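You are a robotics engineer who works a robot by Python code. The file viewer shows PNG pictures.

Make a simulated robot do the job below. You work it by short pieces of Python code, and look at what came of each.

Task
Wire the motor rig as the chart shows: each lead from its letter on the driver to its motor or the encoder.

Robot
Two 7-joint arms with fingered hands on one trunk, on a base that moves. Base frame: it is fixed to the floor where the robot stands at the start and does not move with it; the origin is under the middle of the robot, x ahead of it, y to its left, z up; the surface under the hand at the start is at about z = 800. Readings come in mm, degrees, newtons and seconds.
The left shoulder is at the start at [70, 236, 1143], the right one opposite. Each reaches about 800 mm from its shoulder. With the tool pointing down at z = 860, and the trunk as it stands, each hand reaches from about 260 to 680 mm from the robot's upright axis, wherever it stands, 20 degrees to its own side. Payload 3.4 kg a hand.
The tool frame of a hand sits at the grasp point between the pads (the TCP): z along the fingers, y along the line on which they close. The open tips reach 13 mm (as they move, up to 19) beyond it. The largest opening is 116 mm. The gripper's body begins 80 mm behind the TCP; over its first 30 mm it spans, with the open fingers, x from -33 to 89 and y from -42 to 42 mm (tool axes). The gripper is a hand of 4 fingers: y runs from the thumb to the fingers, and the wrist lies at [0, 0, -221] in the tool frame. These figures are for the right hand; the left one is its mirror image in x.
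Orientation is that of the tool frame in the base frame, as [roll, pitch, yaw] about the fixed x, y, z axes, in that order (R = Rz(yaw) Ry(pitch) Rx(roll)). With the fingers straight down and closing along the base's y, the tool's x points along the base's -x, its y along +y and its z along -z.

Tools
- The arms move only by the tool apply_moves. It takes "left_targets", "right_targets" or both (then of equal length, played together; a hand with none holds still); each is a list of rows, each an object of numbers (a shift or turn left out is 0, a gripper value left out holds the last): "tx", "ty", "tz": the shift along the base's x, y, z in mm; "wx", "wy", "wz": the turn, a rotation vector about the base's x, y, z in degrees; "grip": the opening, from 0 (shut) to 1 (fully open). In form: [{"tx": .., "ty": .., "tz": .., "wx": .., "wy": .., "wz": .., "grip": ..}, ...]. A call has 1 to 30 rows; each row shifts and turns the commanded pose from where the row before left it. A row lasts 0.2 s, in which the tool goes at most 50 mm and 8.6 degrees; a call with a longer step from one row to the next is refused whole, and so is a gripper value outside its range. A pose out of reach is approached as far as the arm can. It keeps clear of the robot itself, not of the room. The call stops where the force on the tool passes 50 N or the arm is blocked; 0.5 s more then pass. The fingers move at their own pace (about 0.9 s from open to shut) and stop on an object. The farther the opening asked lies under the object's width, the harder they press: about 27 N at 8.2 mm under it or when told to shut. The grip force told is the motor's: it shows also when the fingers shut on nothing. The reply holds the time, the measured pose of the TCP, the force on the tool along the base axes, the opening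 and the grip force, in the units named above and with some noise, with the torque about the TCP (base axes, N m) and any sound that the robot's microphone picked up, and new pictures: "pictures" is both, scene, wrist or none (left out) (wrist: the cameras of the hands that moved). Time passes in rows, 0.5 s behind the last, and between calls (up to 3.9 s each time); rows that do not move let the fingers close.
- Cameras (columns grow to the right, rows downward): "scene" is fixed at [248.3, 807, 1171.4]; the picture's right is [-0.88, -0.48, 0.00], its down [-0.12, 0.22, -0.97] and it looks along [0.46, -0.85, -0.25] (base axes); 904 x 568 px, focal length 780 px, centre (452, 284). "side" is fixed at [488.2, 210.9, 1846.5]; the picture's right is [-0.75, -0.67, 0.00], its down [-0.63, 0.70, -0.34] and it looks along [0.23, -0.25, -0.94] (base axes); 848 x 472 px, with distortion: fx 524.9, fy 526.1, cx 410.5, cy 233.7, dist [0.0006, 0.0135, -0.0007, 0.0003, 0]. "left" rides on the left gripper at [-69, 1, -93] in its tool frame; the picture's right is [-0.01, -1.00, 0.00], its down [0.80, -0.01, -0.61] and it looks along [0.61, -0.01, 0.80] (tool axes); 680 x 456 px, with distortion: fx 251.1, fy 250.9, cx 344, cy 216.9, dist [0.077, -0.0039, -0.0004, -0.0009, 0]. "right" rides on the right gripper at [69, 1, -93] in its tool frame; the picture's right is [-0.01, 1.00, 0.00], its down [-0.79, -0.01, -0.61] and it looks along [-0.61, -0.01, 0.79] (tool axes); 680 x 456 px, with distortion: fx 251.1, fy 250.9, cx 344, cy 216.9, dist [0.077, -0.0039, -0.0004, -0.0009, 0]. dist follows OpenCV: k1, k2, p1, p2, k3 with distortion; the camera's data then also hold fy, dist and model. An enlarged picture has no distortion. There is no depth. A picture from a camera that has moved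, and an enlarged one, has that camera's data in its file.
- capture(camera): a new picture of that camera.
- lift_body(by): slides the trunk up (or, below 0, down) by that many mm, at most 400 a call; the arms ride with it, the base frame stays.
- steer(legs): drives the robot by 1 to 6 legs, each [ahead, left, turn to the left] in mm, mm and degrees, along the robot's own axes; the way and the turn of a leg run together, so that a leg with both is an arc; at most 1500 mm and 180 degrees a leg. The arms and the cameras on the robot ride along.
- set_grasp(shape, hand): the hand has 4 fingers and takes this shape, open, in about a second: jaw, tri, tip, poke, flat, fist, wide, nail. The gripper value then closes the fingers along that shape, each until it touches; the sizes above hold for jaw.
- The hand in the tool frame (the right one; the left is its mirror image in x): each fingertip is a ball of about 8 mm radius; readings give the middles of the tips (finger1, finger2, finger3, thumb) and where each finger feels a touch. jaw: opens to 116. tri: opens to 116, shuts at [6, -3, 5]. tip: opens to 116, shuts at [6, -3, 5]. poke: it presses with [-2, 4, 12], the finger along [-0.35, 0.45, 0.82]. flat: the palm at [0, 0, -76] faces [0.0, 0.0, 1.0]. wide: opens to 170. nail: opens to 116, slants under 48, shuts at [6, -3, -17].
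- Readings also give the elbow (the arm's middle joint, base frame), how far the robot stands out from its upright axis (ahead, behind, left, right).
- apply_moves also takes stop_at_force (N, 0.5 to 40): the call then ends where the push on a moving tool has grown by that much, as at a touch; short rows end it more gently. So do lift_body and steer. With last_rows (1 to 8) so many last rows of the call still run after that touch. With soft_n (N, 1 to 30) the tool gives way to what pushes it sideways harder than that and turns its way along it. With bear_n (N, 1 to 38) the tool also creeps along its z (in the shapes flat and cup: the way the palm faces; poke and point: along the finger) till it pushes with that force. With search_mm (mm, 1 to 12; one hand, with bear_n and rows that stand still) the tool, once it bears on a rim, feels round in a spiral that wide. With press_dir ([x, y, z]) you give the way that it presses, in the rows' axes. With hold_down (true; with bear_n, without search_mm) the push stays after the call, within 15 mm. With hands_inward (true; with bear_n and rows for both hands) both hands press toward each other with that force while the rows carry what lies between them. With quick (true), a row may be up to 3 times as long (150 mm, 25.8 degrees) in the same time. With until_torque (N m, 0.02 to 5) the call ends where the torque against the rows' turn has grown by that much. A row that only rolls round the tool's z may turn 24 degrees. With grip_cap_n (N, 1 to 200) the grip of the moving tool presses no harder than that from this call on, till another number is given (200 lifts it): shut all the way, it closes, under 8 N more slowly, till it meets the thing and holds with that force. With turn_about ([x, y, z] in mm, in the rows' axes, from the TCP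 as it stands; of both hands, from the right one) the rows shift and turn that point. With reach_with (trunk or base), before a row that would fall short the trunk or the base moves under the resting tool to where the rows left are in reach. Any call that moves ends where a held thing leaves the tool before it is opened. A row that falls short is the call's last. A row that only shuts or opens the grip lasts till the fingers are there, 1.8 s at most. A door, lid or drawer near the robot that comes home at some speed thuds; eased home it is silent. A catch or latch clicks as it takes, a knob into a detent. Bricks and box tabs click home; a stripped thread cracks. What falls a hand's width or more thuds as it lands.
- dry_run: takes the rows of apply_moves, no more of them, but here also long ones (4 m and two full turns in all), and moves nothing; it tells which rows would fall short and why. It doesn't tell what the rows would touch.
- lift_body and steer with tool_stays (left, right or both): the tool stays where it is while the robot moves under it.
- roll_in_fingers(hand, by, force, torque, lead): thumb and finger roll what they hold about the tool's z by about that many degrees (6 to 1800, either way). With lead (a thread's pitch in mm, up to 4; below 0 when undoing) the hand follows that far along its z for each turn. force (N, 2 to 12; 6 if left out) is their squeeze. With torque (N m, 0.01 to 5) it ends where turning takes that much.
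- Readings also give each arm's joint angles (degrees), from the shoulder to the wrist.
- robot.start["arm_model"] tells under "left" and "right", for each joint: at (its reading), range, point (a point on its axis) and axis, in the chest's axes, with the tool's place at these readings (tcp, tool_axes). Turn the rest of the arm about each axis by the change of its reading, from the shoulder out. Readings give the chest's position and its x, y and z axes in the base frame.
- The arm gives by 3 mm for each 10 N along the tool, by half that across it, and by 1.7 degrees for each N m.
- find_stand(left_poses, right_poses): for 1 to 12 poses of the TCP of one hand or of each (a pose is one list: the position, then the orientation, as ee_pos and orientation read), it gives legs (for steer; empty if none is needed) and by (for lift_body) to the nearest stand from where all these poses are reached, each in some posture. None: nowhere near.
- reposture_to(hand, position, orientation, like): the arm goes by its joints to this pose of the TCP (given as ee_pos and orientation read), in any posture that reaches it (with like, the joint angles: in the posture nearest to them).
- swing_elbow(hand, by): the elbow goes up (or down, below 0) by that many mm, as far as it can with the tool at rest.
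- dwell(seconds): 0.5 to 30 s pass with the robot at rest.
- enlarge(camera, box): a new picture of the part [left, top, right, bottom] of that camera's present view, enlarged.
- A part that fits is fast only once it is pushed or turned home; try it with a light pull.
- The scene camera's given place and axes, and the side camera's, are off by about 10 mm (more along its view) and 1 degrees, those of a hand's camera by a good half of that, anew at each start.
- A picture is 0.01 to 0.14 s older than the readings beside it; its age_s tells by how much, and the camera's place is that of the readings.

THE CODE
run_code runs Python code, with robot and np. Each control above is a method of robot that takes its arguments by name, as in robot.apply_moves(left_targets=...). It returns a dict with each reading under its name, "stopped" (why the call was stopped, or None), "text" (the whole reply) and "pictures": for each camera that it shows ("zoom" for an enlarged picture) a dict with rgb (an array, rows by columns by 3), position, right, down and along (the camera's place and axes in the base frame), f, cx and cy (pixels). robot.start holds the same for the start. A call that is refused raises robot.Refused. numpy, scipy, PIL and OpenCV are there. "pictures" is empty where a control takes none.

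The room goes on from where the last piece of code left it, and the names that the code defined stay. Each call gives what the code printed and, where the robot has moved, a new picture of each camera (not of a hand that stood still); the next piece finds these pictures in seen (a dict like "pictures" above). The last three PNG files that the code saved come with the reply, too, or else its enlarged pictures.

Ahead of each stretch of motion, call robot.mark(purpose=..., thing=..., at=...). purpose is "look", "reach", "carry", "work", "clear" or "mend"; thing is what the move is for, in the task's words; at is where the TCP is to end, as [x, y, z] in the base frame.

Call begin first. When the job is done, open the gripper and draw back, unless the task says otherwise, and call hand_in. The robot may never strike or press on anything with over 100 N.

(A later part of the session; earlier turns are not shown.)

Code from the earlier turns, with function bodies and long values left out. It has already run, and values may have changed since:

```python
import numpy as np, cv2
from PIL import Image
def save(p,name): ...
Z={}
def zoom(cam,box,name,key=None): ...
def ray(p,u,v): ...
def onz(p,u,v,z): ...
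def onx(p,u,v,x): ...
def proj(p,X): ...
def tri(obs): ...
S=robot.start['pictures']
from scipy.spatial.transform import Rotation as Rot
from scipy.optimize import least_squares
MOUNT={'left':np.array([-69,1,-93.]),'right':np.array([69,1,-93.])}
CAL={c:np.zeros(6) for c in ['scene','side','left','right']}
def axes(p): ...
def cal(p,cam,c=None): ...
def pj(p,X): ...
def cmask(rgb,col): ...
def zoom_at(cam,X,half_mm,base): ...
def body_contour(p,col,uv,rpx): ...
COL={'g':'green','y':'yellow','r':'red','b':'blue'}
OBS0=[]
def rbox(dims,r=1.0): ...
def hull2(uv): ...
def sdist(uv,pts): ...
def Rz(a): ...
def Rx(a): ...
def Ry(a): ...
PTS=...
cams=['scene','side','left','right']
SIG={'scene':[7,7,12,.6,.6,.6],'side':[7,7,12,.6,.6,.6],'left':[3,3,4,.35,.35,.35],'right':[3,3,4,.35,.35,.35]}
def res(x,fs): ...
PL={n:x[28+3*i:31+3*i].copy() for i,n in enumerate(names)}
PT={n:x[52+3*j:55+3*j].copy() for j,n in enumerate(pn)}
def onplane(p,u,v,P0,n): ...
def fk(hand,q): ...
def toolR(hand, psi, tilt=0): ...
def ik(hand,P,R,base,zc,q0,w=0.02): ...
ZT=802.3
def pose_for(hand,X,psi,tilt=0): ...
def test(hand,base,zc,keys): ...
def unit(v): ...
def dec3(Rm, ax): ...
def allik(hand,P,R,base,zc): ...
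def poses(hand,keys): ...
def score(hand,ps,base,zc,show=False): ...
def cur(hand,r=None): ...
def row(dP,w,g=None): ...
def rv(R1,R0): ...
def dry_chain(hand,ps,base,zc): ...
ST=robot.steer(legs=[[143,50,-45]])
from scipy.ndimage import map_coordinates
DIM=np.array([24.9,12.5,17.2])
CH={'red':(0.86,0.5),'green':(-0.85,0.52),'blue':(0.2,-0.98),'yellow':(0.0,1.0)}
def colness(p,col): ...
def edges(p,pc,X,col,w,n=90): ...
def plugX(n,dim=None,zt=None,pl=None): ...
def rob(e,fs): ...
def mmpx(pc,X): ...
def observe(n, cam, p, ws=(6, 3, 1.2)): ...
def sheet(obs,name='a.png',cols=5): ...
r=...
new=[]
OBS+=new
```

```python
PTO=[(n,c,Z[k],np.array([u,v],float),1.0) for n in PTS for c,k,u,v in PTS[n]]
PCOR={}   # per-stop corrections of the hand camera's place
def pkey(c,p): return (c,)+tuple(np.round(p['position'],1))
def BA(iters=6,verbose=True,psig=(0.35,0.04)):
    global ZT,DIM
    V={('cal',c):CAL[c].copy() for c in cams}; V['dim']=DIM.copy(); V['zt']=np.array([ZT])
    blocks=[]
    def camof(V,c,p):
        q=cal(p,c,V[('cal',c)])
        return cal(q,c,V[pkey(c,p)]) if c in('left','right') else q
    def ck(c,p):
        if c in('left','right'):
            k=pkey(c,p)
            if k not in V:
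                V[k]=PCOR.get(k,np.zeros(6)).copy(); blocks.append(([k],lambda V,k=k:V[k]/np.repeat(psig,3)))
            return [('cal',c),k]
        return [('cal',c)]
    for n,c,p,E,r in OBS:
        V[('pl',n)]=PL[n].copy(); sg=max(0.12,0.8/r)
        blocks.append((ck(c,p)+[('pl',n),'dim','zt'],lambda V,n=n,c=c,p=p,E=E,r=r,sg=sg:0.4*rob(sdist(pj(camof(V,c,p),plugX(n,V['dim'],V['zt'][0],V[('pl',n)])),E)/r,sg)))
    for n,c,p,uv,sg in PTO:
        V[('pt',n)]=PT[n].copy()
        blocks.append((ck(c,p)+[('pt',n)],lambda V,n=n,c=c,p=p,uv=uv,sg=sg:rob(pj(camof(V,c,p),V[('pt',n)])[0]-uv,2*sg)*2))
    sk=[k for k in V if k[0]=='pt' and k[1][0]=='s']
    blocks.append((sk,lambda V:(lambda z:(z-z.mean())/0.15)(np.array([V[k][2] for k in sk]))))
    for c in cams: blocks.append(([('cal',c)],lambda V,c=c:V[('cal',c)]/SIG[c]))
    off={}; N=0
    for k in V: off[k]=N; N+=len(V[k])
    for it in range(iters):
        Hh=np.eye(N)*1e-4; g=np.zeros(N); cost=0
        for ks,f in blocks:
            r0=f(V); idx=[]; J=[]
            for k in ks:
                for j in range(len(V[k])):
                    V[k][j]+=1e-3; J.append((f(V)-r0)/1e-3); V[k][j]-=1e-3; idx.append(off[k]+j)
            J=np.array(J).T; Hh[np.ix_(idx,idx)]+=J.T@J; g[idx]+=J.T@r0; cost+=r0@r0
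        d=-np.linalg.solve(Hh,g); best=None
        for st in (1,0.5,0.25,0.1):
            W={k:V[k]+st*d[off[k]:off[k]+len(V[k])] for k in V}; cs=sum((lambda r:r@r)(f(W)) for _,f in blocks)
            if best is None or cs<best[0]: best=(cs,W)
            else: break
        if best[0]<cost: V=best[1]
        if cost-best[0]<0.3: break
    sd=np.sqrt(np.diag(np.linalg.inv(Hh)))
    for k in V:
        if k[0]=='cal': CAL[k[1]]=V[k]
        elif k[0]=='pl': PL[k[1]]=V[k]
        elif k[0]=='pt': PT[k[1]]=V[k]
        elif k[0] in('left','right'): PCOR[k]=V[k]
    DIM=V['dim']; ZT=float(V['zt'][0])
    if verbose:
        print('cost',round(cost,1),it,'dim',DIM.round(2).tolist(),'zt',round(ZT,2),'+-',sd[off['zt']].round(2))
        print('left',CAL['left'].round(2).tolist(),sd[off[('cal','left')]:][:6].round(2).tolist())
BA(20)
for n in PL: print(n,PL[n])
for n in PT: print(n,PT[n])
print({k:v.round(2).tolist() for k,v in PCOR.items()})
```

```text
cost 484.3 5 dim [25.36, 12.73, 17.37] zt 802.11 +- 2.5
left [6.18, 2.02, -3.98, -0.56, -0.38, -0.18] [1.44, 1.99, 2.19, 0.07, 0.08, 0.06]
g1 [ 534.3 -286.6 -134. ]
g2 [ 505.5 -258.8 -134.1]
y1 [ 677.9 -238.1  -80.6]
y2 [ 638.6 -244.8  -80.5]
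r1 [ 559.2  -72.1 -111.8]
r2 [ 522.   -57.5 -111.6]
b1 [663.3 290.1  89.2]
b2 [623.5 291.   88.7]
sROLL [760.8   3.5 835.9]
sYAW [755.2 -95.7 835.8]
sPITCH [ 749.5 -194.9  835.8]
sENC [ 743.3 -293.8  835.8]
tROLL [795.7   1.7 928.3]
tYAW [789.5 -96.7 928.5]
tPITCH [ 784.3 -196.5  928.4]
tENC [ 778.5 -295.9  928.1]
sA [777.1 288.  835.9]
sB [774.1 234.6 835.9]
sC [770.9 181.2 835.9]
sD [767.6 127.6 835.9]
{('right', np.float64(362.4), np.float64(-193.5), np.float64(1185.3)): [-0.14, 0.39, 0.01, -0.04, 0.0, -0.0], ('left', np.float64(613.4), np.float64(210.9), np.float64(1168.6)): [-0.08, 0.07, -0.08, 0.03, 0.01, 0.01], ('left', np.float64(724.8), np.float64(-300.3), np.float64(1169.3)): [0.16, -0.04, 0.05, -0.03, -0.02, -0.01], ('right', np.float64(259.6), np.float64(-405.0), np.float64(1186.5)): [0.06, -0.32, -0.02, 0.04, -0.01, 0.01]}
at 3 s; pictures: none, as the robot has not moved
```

```python
H='left'; TILT=4.0; PSI_S=-3.25
def tipz(w): # fingertip centre along the tool z for an opening w
    y=w/2+8; return 5+(np.sqrt(73**2-(y-37)**2)-np.sqrt(73**2-29**2))
def pinch_off(w,hand=None): return np.array([19 if (hand or H)=='left' else -19,0,tipz(w)])
def tcp_for(X,psi,w,tilt=TILT):
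    R=toolR(H,psi,tilt); return np.array(X,float)-R@pinch_off(w),R
def do(rows,**kw):
    global ST
    ST=robot.apply_moves(**{H+'_targets':rows},**kw); return ST
def brief(r=None):
    r=r or ST; P,R=cur(H,r); ft=np.array(r[H+'_fingertips']); fr=ft[ft[:,0]*(1 if H=='left' else -1)>0]
    print('t',r['clock'],'stopped',r['stopped'],'| tcp',P,'ori',r[H+'_orientation'],'| pinch',P+R@fr.mean(0),'w',r[H+'_width'],'gf',r[H+'_grip_force'],'F',r[H+'_force'],'M',r[H+'_moment'])
    print('  q',r[H+'_joint angles'],'elbow',r[H+'_elbow'],'tips',ft.tolist())
    known=('clock','left_ee','left_ori','left_force:','left_moment','left_width','left_grip','left_shape','left_fingertips','left_joint','left_elbow','right_','trunk','robot x','stands','chest')
    ex=[l for l in r['text'].split('\n') if not l.startswith(known)]
    if ex: print('  ',ex)
def curve(Ps,n=200):
    # smooth curve from a control polygon (rounded corners)
    Ps=np.array(Ps,float)
    for _ in range(4):
        if len(Ps)<3: break
        Q=[Ps[0]]
        for i in range(len(Ps)-1):
            a,b=Ps[i],Ps[i+1]
            if i>0: Q.append(.75*a+.25*b)
            if i<len(Ps)-2: Q.append(.25*a+.75*b)
        Q.append(Ps[-1]); Ps=np.array(Q)
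    s=np.r_[0,np.cumsum(np.linalg.norm(np.diff(Ps,axis=0),axis=1))]; t=np.linspace(0,s[-1],n)
    return np.stack([np.interp(t,s,Ps[:,k]) for k in range(3)],1),s[-1]
def plan(via,R1,w=None,vmax=42,wmax=8.3,rot=(0,1),n=None,turn=None,wspan=(0,0.6),start=None):
    P0,R0=start or cur(H); C,L=curve([P0]+list(via)); r=rv(R1,R0) if turn is None else np.array(turn); A=np.linalg.norm(r)
    def prof(t,a=0.2):
        t=np.clip(t,0,1); v=1/(1-a); return np.where(t<a,v*t*t/(2*a),np.where(t>1-a,1-v*(1-t)**2/(2*a),v*(t-a/2)))
    for N in ([n] if n else range(2,61)):
        t=np.arange(N+1)/N; s=prof(t); u=prof((t-rot[0])/(rot[1]-rot[0]),0.1)
        if np.diff(s).max()*L<=vmax and np.diff(u).max()*A<=wmax: break
    Pp=np.stack([np.interp(s,np.linspace(0,1,len(C)),C[:,k]) for k in range(3)],1); w0=ST[H+'_width']
    return [row(Pp[i+1]-Pp[i],r*(u[i+1]-u[i]),None if w is None else np.clip((w0+(w-w0)*np.clip((t[i+1]-wspan[0])/(wspan[1]-wspan[0]),0,1))/116,0,1)) for i in range(N)]
def pframe(n):
    a=np.radians(PL[n][2]); return np.array([*PL[n][:2],ZT]),np.array([np.cos(a),np.sin(a),0]),np.array([-np.sin(a),np.cos(a),0])
UP=np.array([0,0,1.]); WO=28
c,a,l=pframe('y1'); side=+1
P,R=tcp_for(c-2.5*a+side*l*(-17.3+WO/2+8)+UP*42,PL['y1'][2],WO)
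rows=plan([P+UP*90,P],R,w=WO,rot=(0,0.92))
print(len(rows),rv(R,cur(H)[1]),robot.dry_run(left_targets=rows)['text'])
robot.mark(purpose='reach',thing='yellow lead',at=P.round().tolist())
do(rows); brief(); print(P)
```

```text
22 [  2.5  -4.9 145.2] every row is in reach
left fingertips at the last pose, as now bent (base frame): [[611.0, -208.0, 851.0], [617.0, -246.0, 849.0], [748.0, -224.0, 849.0], [741.0, -187.0, 852.0]]
t 8.1 stopped None | tcp [ 679.7 -217.4  854. ] ori [179.7, 4.1, -80.5] | pinch [ 682.  -236.   847.3] w 27.1 gf 0.1 F [-0.1, -0.3, 0.0] M [0.0, 0.04, 0.01]
  q [83.0, 43.9, -90.9, 84.6, -94.0, 87.6, 96.2] elbow [634.2, 70.4, 1112.4] tips [[-18.9, 22.2, 4.7], [19.1, 22.3, 5.1], [19.2, -20.8, 5.5], [-18.7, -21.7, 5.3]]
   ["left joints allow a turn about the tool's z of: [260.0, -70.0]"]
[ 679.1 -216.9  854.9]
at 8 s; pictures: scene, left, side
```

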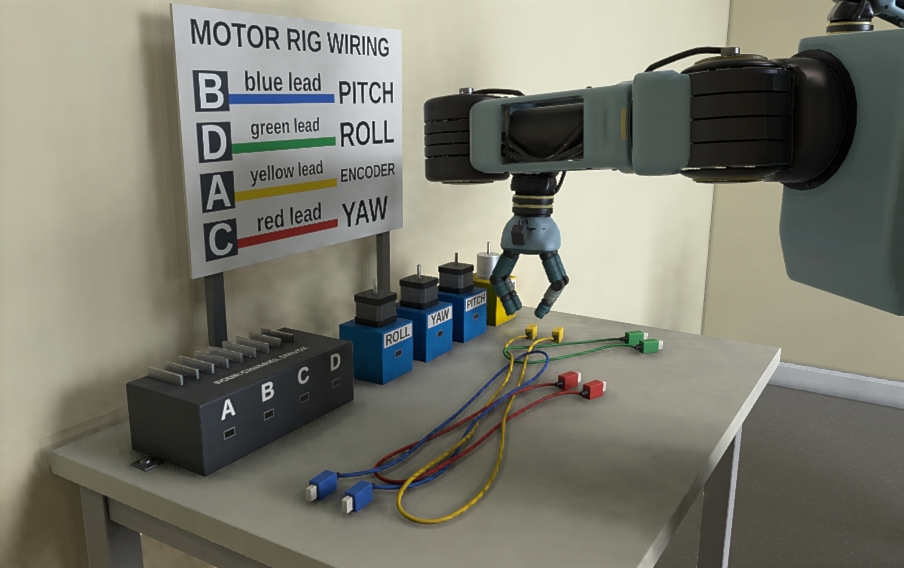

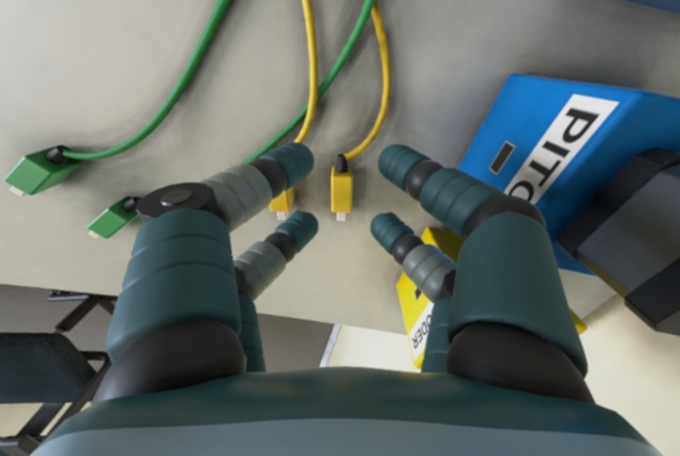

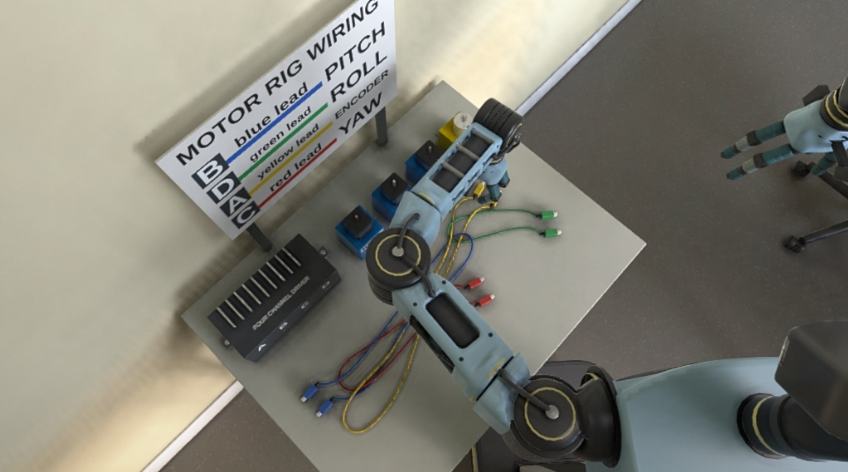

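```python
def tipz(w): return 5.1
new=[]
for c,ns in [('left',['y1','g2'])]:
    for n in ns:
        p=zoom_at(c,plugX(n).mean(0),22,seen[c]); o=observe(n,c,p); print(c,n,o[1],len(o[0][3])); new.append(o[0])
OBS+=new; BA(15); sheet(new,'c.png',3)
print(PL['y1'],PL['y2'],PT['sENC'])
def tips_w(r=None):
    P,R=cur(H,r or ST); return np.array((r or ST)[H+'_fingertips'])@R.T+P
def draw_tips(p,cam,im=None):
    pc=cal(p,cam); im=np.array(p['rgb']).astype(np.uint8).copy() if im is None else im
    sph=unit(np.random.RandomState(0).randn(600,3))*8
    for t in tips_w(): cv2.polylines(im,[hull2(pj(pc,t+sph))[0].round().astype(np.int32)],True,(255,255,0),1)
    return im
p=zoom('scene',[460,215,610,350],'a.png','hand1'); Image.fromarray(draw_tips(p,'scene')).save('a.png')
p=zoom('left',[240,120,450,270],'b.png','hand2'); Image.fromarray(draw_tips(p,'left')).save('b.png')
```

```text
Traceback (most recent call last):
  File "code17", line 6, in <module>
    p=zoom_at(c,plugX(n).mean(0),22,seen[c]); o=observe(n,c,p); print(c,n,o[1],len(o[0][3])); new.append(o[0])
                                                                          ~^^^
TypeError: 'NoneType' object is not subscriptable
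at 8 s; pictures: 087_zoom.png
```

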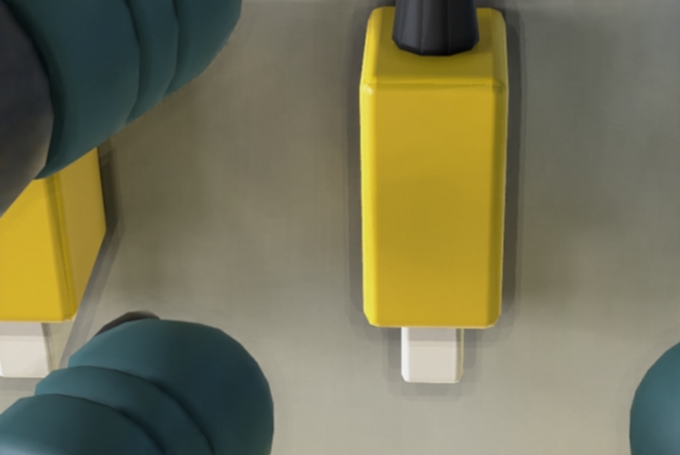

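```python
def tips_w(r=None):
    P,R=cur(H,r or ST); return np.array((r or ST)[H+'_fingertips'])@R.T+P
SPH=unit(np.random.RandomState(0).randn(600,3))*8
def draw_tips(p,cam,im=None,c=None,col=(255,255,0)):
    pc=cal(p,cam,c); im=np.array(p['rgb']).astype(np.uint8).copy() if im is None else im
    for t in tips_w(): cv2.polylines(im,[hull2(pj(pc,t+SPH))[0].round().astype(np.int32)],True,col,1)
    return im
p=zoom('scene',[460,215,610,350],'a.png','hand1'); Image.fromarray(draw_tips(p,'scene')).save('a.png')
p=zoom('left',[240,120,450,270],'b.png','hand2'); im=draw_tips(p,'left'); im=draw_tips(p,'left',im,np.zeros(6),(255,0,0))
cv2.polylines(im,[hull2(pj(cal(p,'left'),plugX('y1')))[0].round().astype(np.int32)],True,(255,0,255),1)
Image.fromarray(im).resize((1360,910)).save('b.png')
P,R=cur(H); print(R.T@(p['position']-P), p['position'],seen['left']['position'])
```

```text
[-69.6   0.6 -94.1] [ 669.2 -155.6  952.8] [ 669.2 -155.6  952.8]
at 8 s; pictures: a.png, b.png
```

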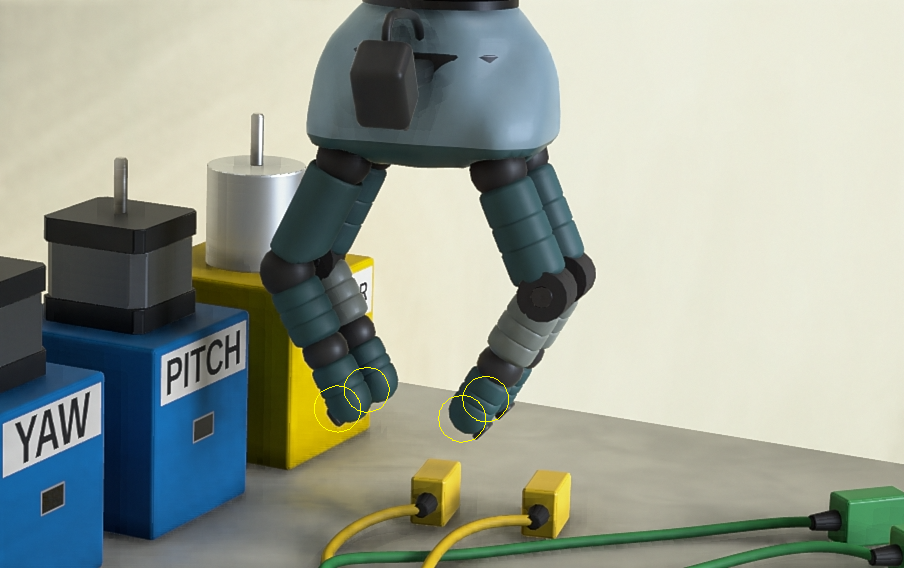

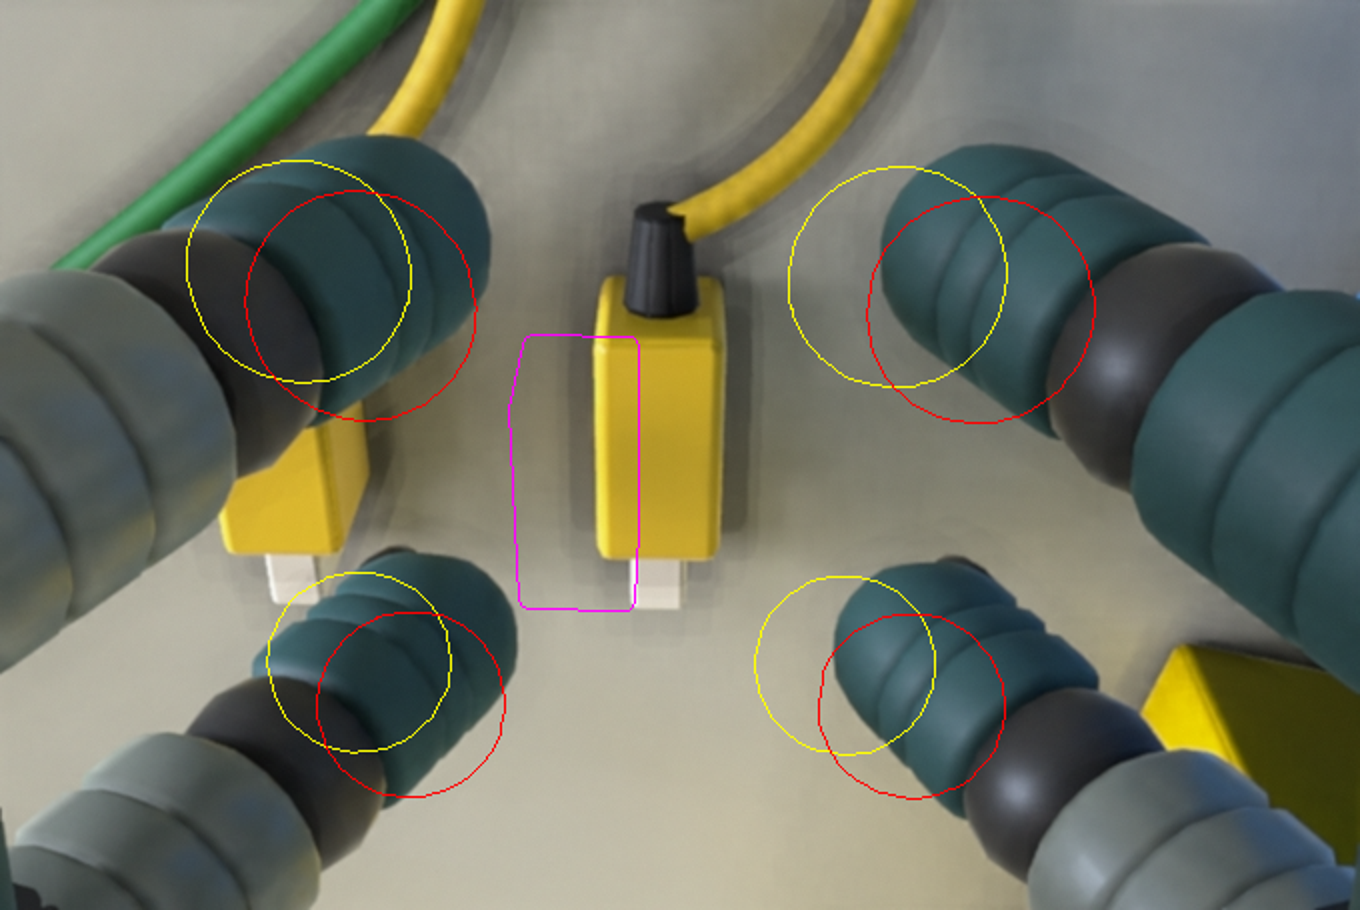

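```python
CH['teal']=(-0.8,-0.6)
PAIRS={'left':[],'right':[]}
def addpair(hand,r,p):
    P,R=cur(hand,r); PAIRS[hand].append((R.T@(p['position']-P),Rot.from_matrix(R.T@axes(p)).as_rotvec()))
addpair('left',robot.start,S['left']); addpair('left',ST,seen['left'])
print(PAIRS)
def mount(hand):
    t=np.mean([a for a,b in PAIRS[hand]]+[MOUNT[hand]]*6,0); return t,Rot.from_rotvec([b for a,b in PAIRS[hand]]).mean().as_matrix()
def tool_of(p,hand=None):
    t,Rm=mount(hand or H); R=axes(p)@Rm.T; return p['position']-R@t,R
def tips_nom(w): return np.array([[-19,1,0],[19,1,0],[19,-1,0],[-19,-1,0]])*[1,w/2+8,1]+[0,0,5.]
def tip_edges(p,cam,Xs,Rt,sh=(0,0),w=3.0,which=range(4),rad=7.5):
    pc=cal(p,cam); im=colness(p,'teal'); out=[]
    for i in which:
        X=Xs[i]; c=pj(pc,X)[0]+sh; r=mmpx(pc,X); dirn=Rt@unit([0,-0.6*np.sign(tips_nom(20)[i,1]),0.8]); d=pj(pc,X+dirn)[0]+sh-c; a0=np.arctan2(d[1],d[0])
        for a in a0+np.radians(np.linspace(-70,70,15)):
            nn=np.array([np.cos(a),np.sin(a)]); t=np.arange((rad-w)*r,(rad+w)*r,0.5); Q=c+t[:,None]*nn
            V=map_coordinates(im,[Q[:,1]-.5,Q[:,0]-.5],order=1,mode='nearest'); G=V[:-8]-V[8:]; j=G.argmax()
            if G[j]>3 and 0<j<len(G)-1: out.append((i,Q[j+4]))
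    return out
pl=Z['hand2']; Pt,Rt=tool_of(pl); Xs=tips_nom(27.3)@Rt.T+Pt
CAL['left']=np.array([-1.,5,0,0,0,0]); e1=tip_edges(pl,'left',Xs,Rt)
e2=tip_edges(Z['hand1'],'scene',Xs,Rt,sh=(8,-2),which=[0,3])
for p,e,nm in [(pl,e1,'a.png'),(Z['hand1'],e2,'b.png')]:
    im=np.array(p['rgb']).astype(np.uint8).copy()
    for i,q in e: cv2.circle(im,tuple(q.round().astype(int)),1,(255,255,0),-1)
    Image.fromarray(im).resize((1360,910)).save(nm)
def tipres(pc,Xs,e,rad):
    out=[]
    for i,q in e:
        o,d=ray(pc,*q); out.append(np.linalg.norm(np.cross(Xs[i]-o,d))-rad)
    return np.array(out)
s=least_squares(lambda x:np.r_[rob(tipres(cal(pl,'left',x[:6]),Xs,e1,x[6]),0.2)*.5,x[:6]/SIG['left']],np.r_[CAL['left'],7.5]); print(s.x.round(2).tolist(),tipres(cal(pl,'left',s.x[:6]),Xs,e1,s.x[6]))
```

```text
{'left': [(array([-67.6,  -0.8, -92.5]), array([-0.5,  0.5, -1.5])), (array([-69.6,   0.6, -94.1]), array([-0.5,  0.5, -1.5]))], 'right': []}
[-0.64, 4.12, -4.44, -0.39, 0.13, -0.33, 7.51] [ 0.  -0.1  0.1 -0.  -0.1 -0.  -0.2 -0.2 -0.1 -0.2 -0.2 -0.1  0.   0.1  0.2  0.8  0.2  0.1  0.2  0.3  0.1  0.1  0.1  0.  -0.1 -0.1 -0.   0.   0.
  0.1  0.3  0.2  0.2  0.1  0.   0.1  0.1  0.1  0.1  0.1  0.  -0.1  0.1  0.6  0.9  0.  -0.1 -0.2 -0.4 -0.3 -0.3 -0.3 -0.2 -0.2 -0.2 -0.2 -0.  -0.
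  0.1  0.1]
at 8 s; pictures: a.png, b.png
```

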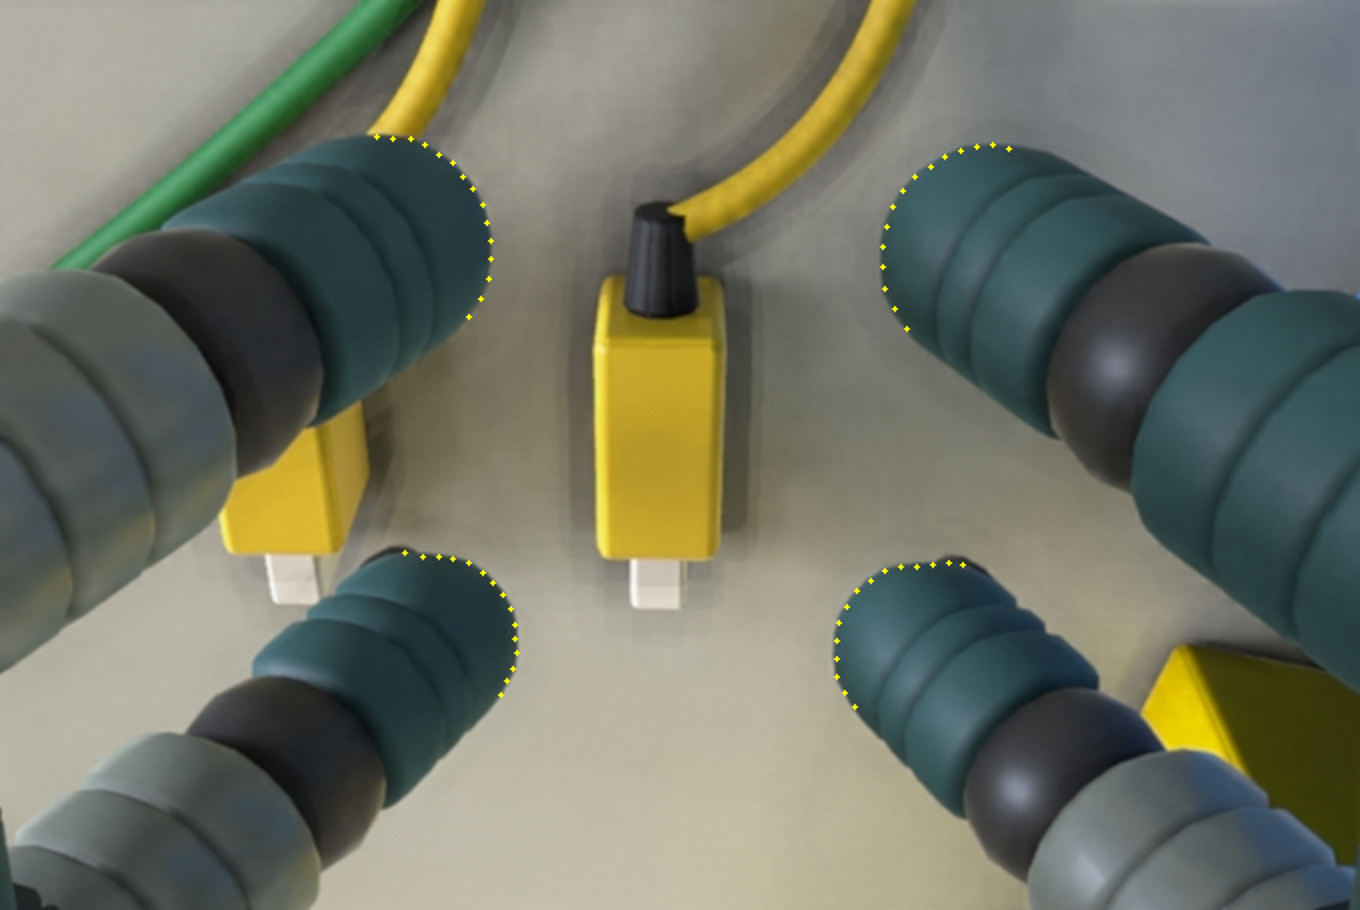

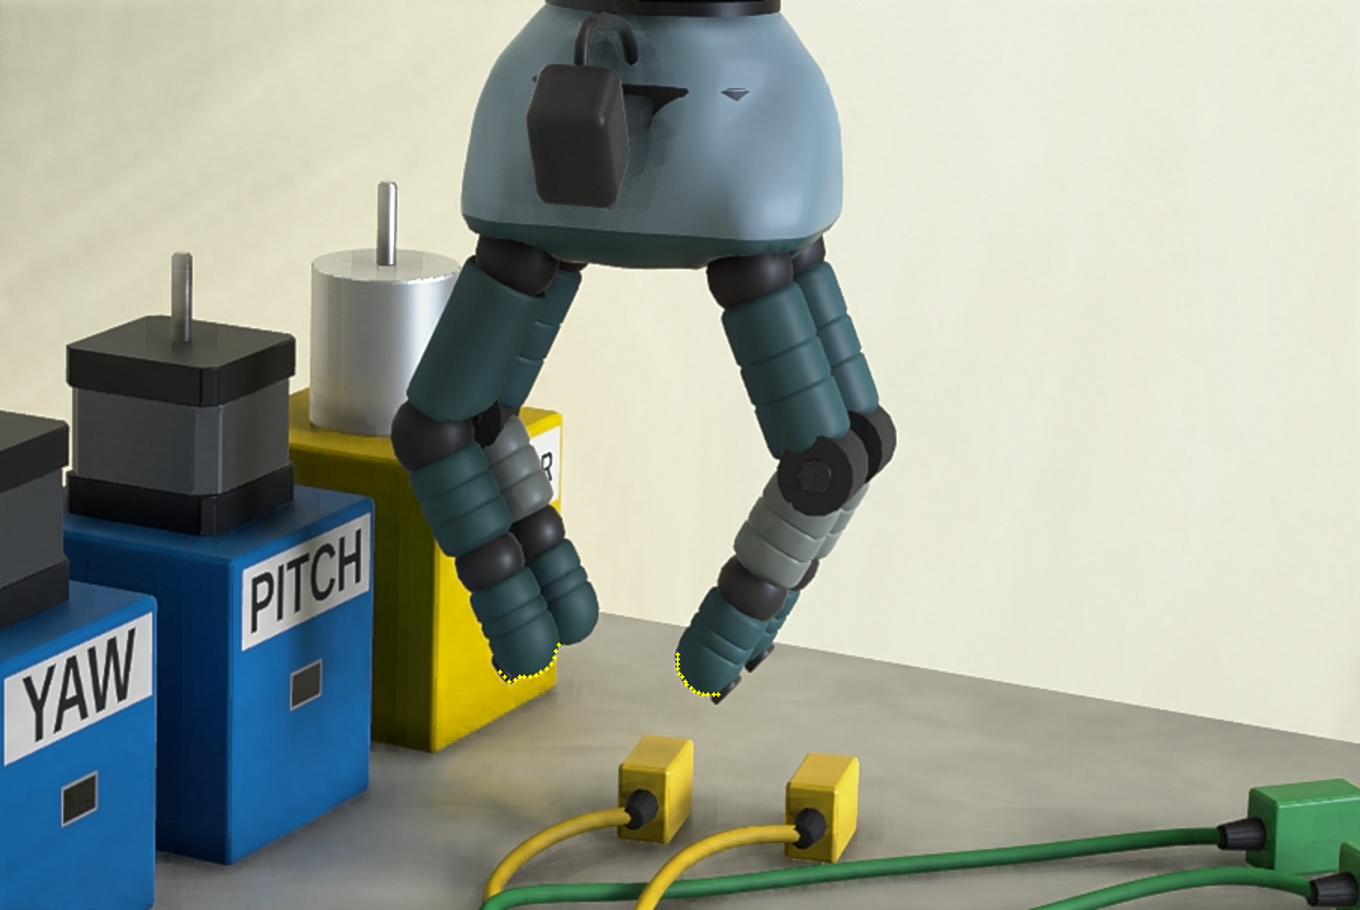

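```python
TIPO=[('left',pl,Xs.copy(),[e for e in e1]),('scene',Z['hand1'],Xs.copy(),[e for k,e in enumerate(e2)])]
CAL['left']=s.x[:6].copy(); PCOR.clear()
STAND0={pkey('left',S['left']),pkey('right',S['right'])}
def BA(iters=8,verbose=True,psig=(0.5,0.08)):
    global ZT,DIM
    V={('cal',c):CAL[c].copy() for c in cams}; V['dim']=DIM.copy(); V['zt']=np.array([ZT])
    blocks=[]
    def camof(V,c,p):
        q=cal(p,c,V[('cal',c)])
        return cal(q,c,V[pkey(c,p)]) if c in('left','right') else q
    def ck(c,p):
        if c in('left','right'):
            k=pkey(c,p)
            if k not in V:
                sg=(3,0.3) if k in STAND0 else psig
                V[k]=PCOR.get(k,np.zeros(6)).copy(); blocks.append(([k],lambda V,k=k,sg=sg:V[k]/np.repeat(sg,3)))
            return [('cal',c),k]
        return [('cal',c)]
    for n,c,p,E,r in OBS:
        V[('pl',n)]=PL[n].copy(); sg=max(0.12,0.8/r)
        blocks.append((ck(c,p)+[('pl',n),'dim','zt'],lambda V,n=n,c=c,p=p,E=E,r=r,sg=sg:0.4*rob(sdist(pj(camof(V,c,p),plugX(n,V['dim'],V['zt'][0],V[('pl',n)])),E)/r,sg)))
    for n,c,p,uv,sg in PTO:
        V[('pt',n)]=PT[n].copy()
        blocks.append((ck(c,p)+[('pt',n)],lambda V,n=n,c=c,p=p,uv=uv,sg=sg:rob(pj(camof(V,c,p),V[('pt',n)])[0]-uv,2*sg)*2))
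    for c,p,X,e in TIPO:
        blocks.append(([('cal',c)],lambda V,c=c,p=p,X=X,e=e:rob(tipres(cal(p,c,V[('cal',c)]),X,e,7.5),0.25 if c=='left' else 0.6)*0.4))
    sk=[k for k in V if k[0]=='pt' and k[1][0]=='s']
    blocks.append((sk,lambda V:(lambda z:(z-z.mean())/0.15)(np.array([V[k][2] for k in sk]))))
    for c in cams: blocks.append(([('cal',c)],lambda V,c=c:V[('cal',c)]/SIG[c]))
    off={}; N=0
    for k in V: off[k]=N; N+=len(V[k])
    for it in range(iters):
        Hh=np.eye(N)*1e-4; g=np.zeros(N); cost=0
        for ks,f in blocks:
            r0=f(V); idx=[]; J=[]
            for k in ks:
                for j in range(len(V[k])):
                    V[k][j]+=1e-3; J.append((f(V)-r0)/1e-3); V[k][j]-=1e-3; idx.append(off[k]+j)
            J=np.array(J).T; Hh[np.ix_(idx,idx)]+=J.T@J; g[idx]+=J.T@r0; cost+=r0@r0
        d=-np.linalg.solve(Hh,g); best=None
        for st in (1,0.5,0.25,0.1):
            W={k:V[k]+st*d[off[k]:off[k]+len(V[k])] for k in V}; cs=sum((lambda r:r@r)(f(W)) for _,f in blocks)
            if best is None or cs<best[0]: best=(cs,W)
            else: break
        if best[0]<cost: V=best[1]
        if cost-best[0]<0.1: break
    sd=np.sqrt(np.diag(np.linalg.inv(Hh)))
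    for k in V:
        if k[0]=='cal': CAL[k[1]]=V[k]
        elif k[0]=='pl': PL[k[1]]=V[k]
        elif k[0]=='pt': PT[k[1]]=V[k]
        elif k[0] in('left','right'): PCOR[k]=V[k]
    DIM=V['dim']; ZT=float(V['zt'][0])
    if verbose:
        print('cost',round(cost,1),it,'dim',DIM.round(2).tolist(),'zt',round(ZT,2),'+-',sd[off['zt']].round(2))
        print('left',CAL['left'].round(2).tolist(),sd[off[('cal','left')]:][:6].round(2).tolist())
BA(25)
new=[]
for c,ns in [('left',['y1','g2'])]:
    for n in ns:
        p=zoom_at(c,plugX(n).mean(0),24,seen[c]); o=observe(n,c,p)
        if o: print(c,n,o[1],len(o[0][3])); new.append(o[0])
OBS+=new; BA(25); sheet(new,'c.png',3)
for n in PL: print(n,PL[n])
for n in PT: print(n,PT[n])
for k,v in PCOR.items(): print(k[0],np.array(k[1:]),v.round(2).tolist())
print({c:CAL[c].round(2).tolist() for c in CAL})
```

```text
cost 682.5 4 dim [25.38, 12.75, 17.4] zt 801.36 +- 0.51
left [0.78, 4.14, -3.84, -0.36, -0.55, 0.05] [0.3, 0.31, 0.75, 0.11, 0.11, 0.09]
left y1 [-0.8  0.9  0.3] 82
left g2 [-3.2 -0.2  0.6] 84
cost 762.2 2 dim [25.27, 12.68, 17.3] zt 802.37 +- 0.5
left [1.31, 3.67, -1.99, -0.54, -0.82, 0.34] [0.27, 0.29, 0.64, 0.09, 0.09, 0.08]
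g1 [ 536.5 -279.4 -134.7]
g2 [ 508.3 -251.3 -134.7]
y1 [ 680.1 -232.9  -81.4]
y2 [ 640.9 -239.   -81.3]
r1 [ 564.   -65.9 -112.4]
r2 [ 527.1  -50.8 -112.2]
b1 [671.7 292.8  88.7]
b2 [632.3 294.3  87.9]
sROLL [765.2   6.7 836.1]
sYAW [758.4 -91.9 836. ]
sPITCH [ 751.6 -190.6  836.1]
sENC [ 744.3 -289.1  836.1]
tROLL [799.5   5.  927.9]
tYAW [792.3 -92.9 928.2]
tPITCH [ 786.1 -192.3  928.1]
tENC [ 779.2 -291.3  927.7]
sA [784.4 289.6 836.1]
sB [780.7 236.6 836.1]
sC [776.9 183.7 836.1]
sD [773.  130.6 836.1]
right [ 362.4 -193.5 1185.3] [2.08, 8.17, 3.56, -0.36, -0.28, -0.14]
left [ 613.4  210.9 1168.6] [-1.0, -4.78, -3.87, 0.55, 0.24, -0.08]
left [ 724.8 -300.3 1169.3] [0.61, -0.14, 0.42, -0.03, -0.01, -0.0]
right [ 259.6 -405.  1186.5] [-0.02, -0.21, -0.12, 0.04, -0.02, 0.06]
left [ 669.2 -155.6  952.8] [0.16, -0.02, 0.1, -0.0, -0.03, 0.07]
{'scene': [-24.39, 11.79, 11.32, 0.61, 1.31, -0.06], 'side': [-29.33, 18.39, 21.16, 0.53, 1.8, 1.61], 'left': [1.31, 3.67, -1.99, -0.54, -0.82, 0.34], 'right': [1.44, 0.64, -1.31, 0.35, -0.7, 0.92]}
at 8 s; pictures: c.png
```

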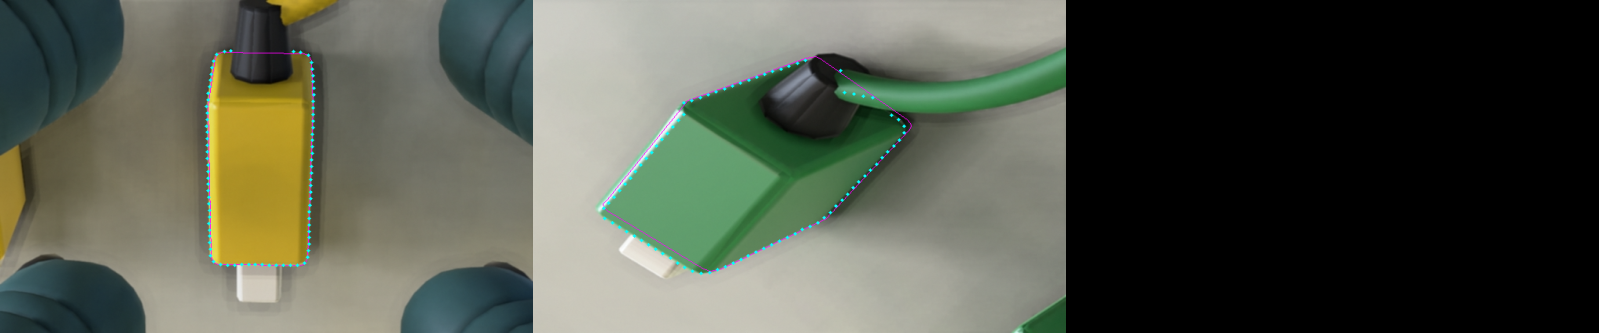

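```python
def resid_report():
    for n,c,p,E,r in OBS:
        q=cal(p,c); 
        if c in('left','right'): q=cal(q,c,PCOR[pkey(c,p)])
        e=sdist(pj(q,plugX(n)),E)/r; print(n,c,round(float(np.median(e)),2),round(float(np.median(abs(e))),2),end=' | ')
    print()
    for c,p,X,e in TIPO:
        v=tipres(cal(p,c),X,e,7.5); print(c,'tips',np.median(v).round(2),np.median(abs(v)).round(2))
resid_report()
for k in range(3): BA(25,psig=(2.0,0.4))
resid_report()
for n in PL: print(n,PL[n])
for n in PT: print(n,PT[n])
for k,v in PCOR.items(): print(k[0],np.array(k[1:]),v.round(2).tolist())
print({c:CAL[c].round(2).tolist() for c in CAL})
def fkcheck(hand,r):
    p,R,_=fk(hand,r[hand+'_joint angles']); C=np.array(r['chest axes']).T; P,Rm=cur(hand,r)
    return (C@p+r['chest position']-P).round(1),rv(C@R,Rm).round(2).tolist(),(C.T@p+r['chest position']-P).round(1)
print(fkcheck('left',robot.start),fkcheck('left',ST),fkcheck('right',ST)); print(ST['chest axes'],ST['chest position'],ST['robot x, y, heading'])
```

```text
g1 side 0.02 0.12 | g1 right 0.01 0.05 | g2 scene -0.0 0.13 | g2 side -0.06 0.11 | g2 right 0.03 0.07 | y1 scene -0.01 0.15 | y1 side 0.13 0.13 | y1 right -0.01 0.06 | y2 scene 0.06 0.09 | y2 side 0.15 0.15 | y2 right 0.05 0.07 | r1 scene -0.1 0.1 | r1 side -0.25 0.25 | r1 right 0.01 0.03 | r1 left -0.0 0.02 | r2 scene -0.09 0.09 | r2 side -0.07 0.11 | r2 right 0.02 0.06 | r2 left -0.02 0.04 | b1 scene -0.16 0.16 | b1 side -0.13 0.14 | b2 scene -0.07 0.11 | b2 side -0.12 0.12 | b2 right -0.07 0.07 | y1 left 0.12 0.34 | y2 left 0.16 0.22 | g1 left 0.06 0.07 | g2 left 0.04 0.06 | r1 left -0.0 0.06 | r2 left -0.04 0.06 | y1 right -0.02 0.06 | y2 right 0.05 0.06 | g1 right 0.02 0.06 | g2 right 0.08 0.1 | y1 left 0.1 0.1 | g2 left -0.13 0.18 | 
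left tips 0.24 0.44
scene tips -0.43 0.5
cost 757.8 0 dim [25.27, 12.68, 17.3] zt 802.37 +- 0.66
left [1.31, 3.67, -1.99, -0.54, -0.82, 0.34] [0.47, 0.49, 0.92, 0.2, 0.19, 0.18]
cost 757.8 0 dim [25.27, 12.68, 17.3] zt 802.37 +- 0.66
left [1.31, 3.67, -1.99, -0.54, -0.82, 0.34] [0.47, 0.49, 0.92, 0.2, 0.19, 0.18]
cost 757.8 0 dim [25.27, 12.68, 17.3] zt 802.37 +- 0.66
left [1.31, 3.67, -1.99, -0.54, -0.82, 0.34] [0.47, 0.49, 0.92, 0.2, 0.19, 0.18]
g1 side 0.02 0.12 | g1 right 0.01 0.05 | g2 scene -0.0 0.13 | g2 side -0.06 0.11 | g2 right 0.03 0.07 | y1 scene -0.01 0.15 | y1 side 0.13 0.13 | y1 right -0.01 0.06 | y2 scene 0.06 0.09 | y2 side 0.15 0.15 | y2 right 0.05 0.07 | r1 scene -0.1 0.1 | r1 side -0.25 0.25 | r1 right 0.01 0.03 | r1 left -0.0 0.02 | r2 scene -0.09 0.09 | r2 side -0.07 0.11 | r2 right 0.02 0.06 | r2 left -0.02 0.04 | b1 scene -0.16 0.16 | b1 side -0.13 0.14 | b2 scene -0.07 0.11 | b2 side -0.12 0.12 | b2 right -0.07 0.07 | y1 left 0.12 0.34 | y2 left 0.16 0.22 | g1 left 0.06 0.07 | g2 left 0.04 0.06 | r1 left -0.0 0.06 | r2 left -0.04 0.06 | y1 right -0.02 0.06 | y2 right 0.05 0.06 | g1 right 0.02 0.06 | g2 right 0.08 0.1 | y1 left 0.1 0.1 | g2 left -0.13 0.18 | 
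left tips 0.24 0.44
scene tips -0.43 0.5
g1 [ 536.5 -279.4 -134.7]
g2 [ 508.3 -251.3 -134.7]
y1 [ 680.1 -232.9  -81.4]
y2 [ 640.9 -239.   -81.3]
r1 [ 564.   -65.9 -112.4]
r2 [ 527.1  -50.8 -112.2]
b1 [671.7 292.8  88.7]
b2 [632.3 294.3  87.9]
sROLL [765.2   6.7 836.1]
sYAW [758.4 -91.9 836. ]
sPITCH [ 751.6 -190.6  836.1]
sENC [ 744.3 -289.1  836.1]
tROLL [799.5   5.  927.9]
tYAW [792.3 -92.9 928.2]
tPITCH [ 786.1 -192.3  928.1]
tENC [ 779.2 -291.3  927.7]
sA [784.4 289.6 836.1]
sB [780.7 236.6 836.1]
sC [776.9 183.7 836.1]
sD [773.  130.6 836.1]
right [ 362.4 -193.5 1185.3] [2.08, 8.17, 3.56, -0.36, -0.28, -0.14]
left [ 613.4  210.9 1168.6] [-1.0, -4.78, -3.87, 0.55, 0.24, -0.08]
left [ 724.8 -300.3 1169.3] [0.61, -0.14, 0.42, -0.03, -0.01, -0.0]
right [ 259.6 -405.  1186.5] [-0.02, -0.21, -0.12, 0.04, -0.02, 0.06]
left [ 669.2 -155.6  952.8] [0.16, -0.02, 0.1, -0.0, -0.03, 0.07]
{'scene': [-24.39, 11.79, 11.32, 0.61, 1.31, -0.06], 'side': [-29.33, 18.39, 21.16, 0.53, 1.8, 1.61], 'left': [1.31, 3.67, -1.99, -0.54, -0.82, 0.34], 'right': [1.44, 0.64, -1.31, 0.35, -0.7, 0.92]}
(array([-4.6, -0. ,  1.8]), [-0.06, -0.25, 0.06], array([-4.2, -0. ,  5.1])) (array([-1.5,  2.1,  2.2]), [-0.26, -0.26, -0.06], array([-340. ,  742.3,    4.4])) (array([-2.3,  3.4,  0.9]), [-0.12, -0.08, -0.13], array([277. , 614.3,   3.4]))
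[[0.6972, -0.7169, -0.003], [0.7169, 0.6972, 0.0], [0.0021, -0.0021, 1.0]] [148.6, -10.8, 1138.9] [143.4, -8.0, -45.7]
at 8 s; pictures: none, as the robot has not moved
```

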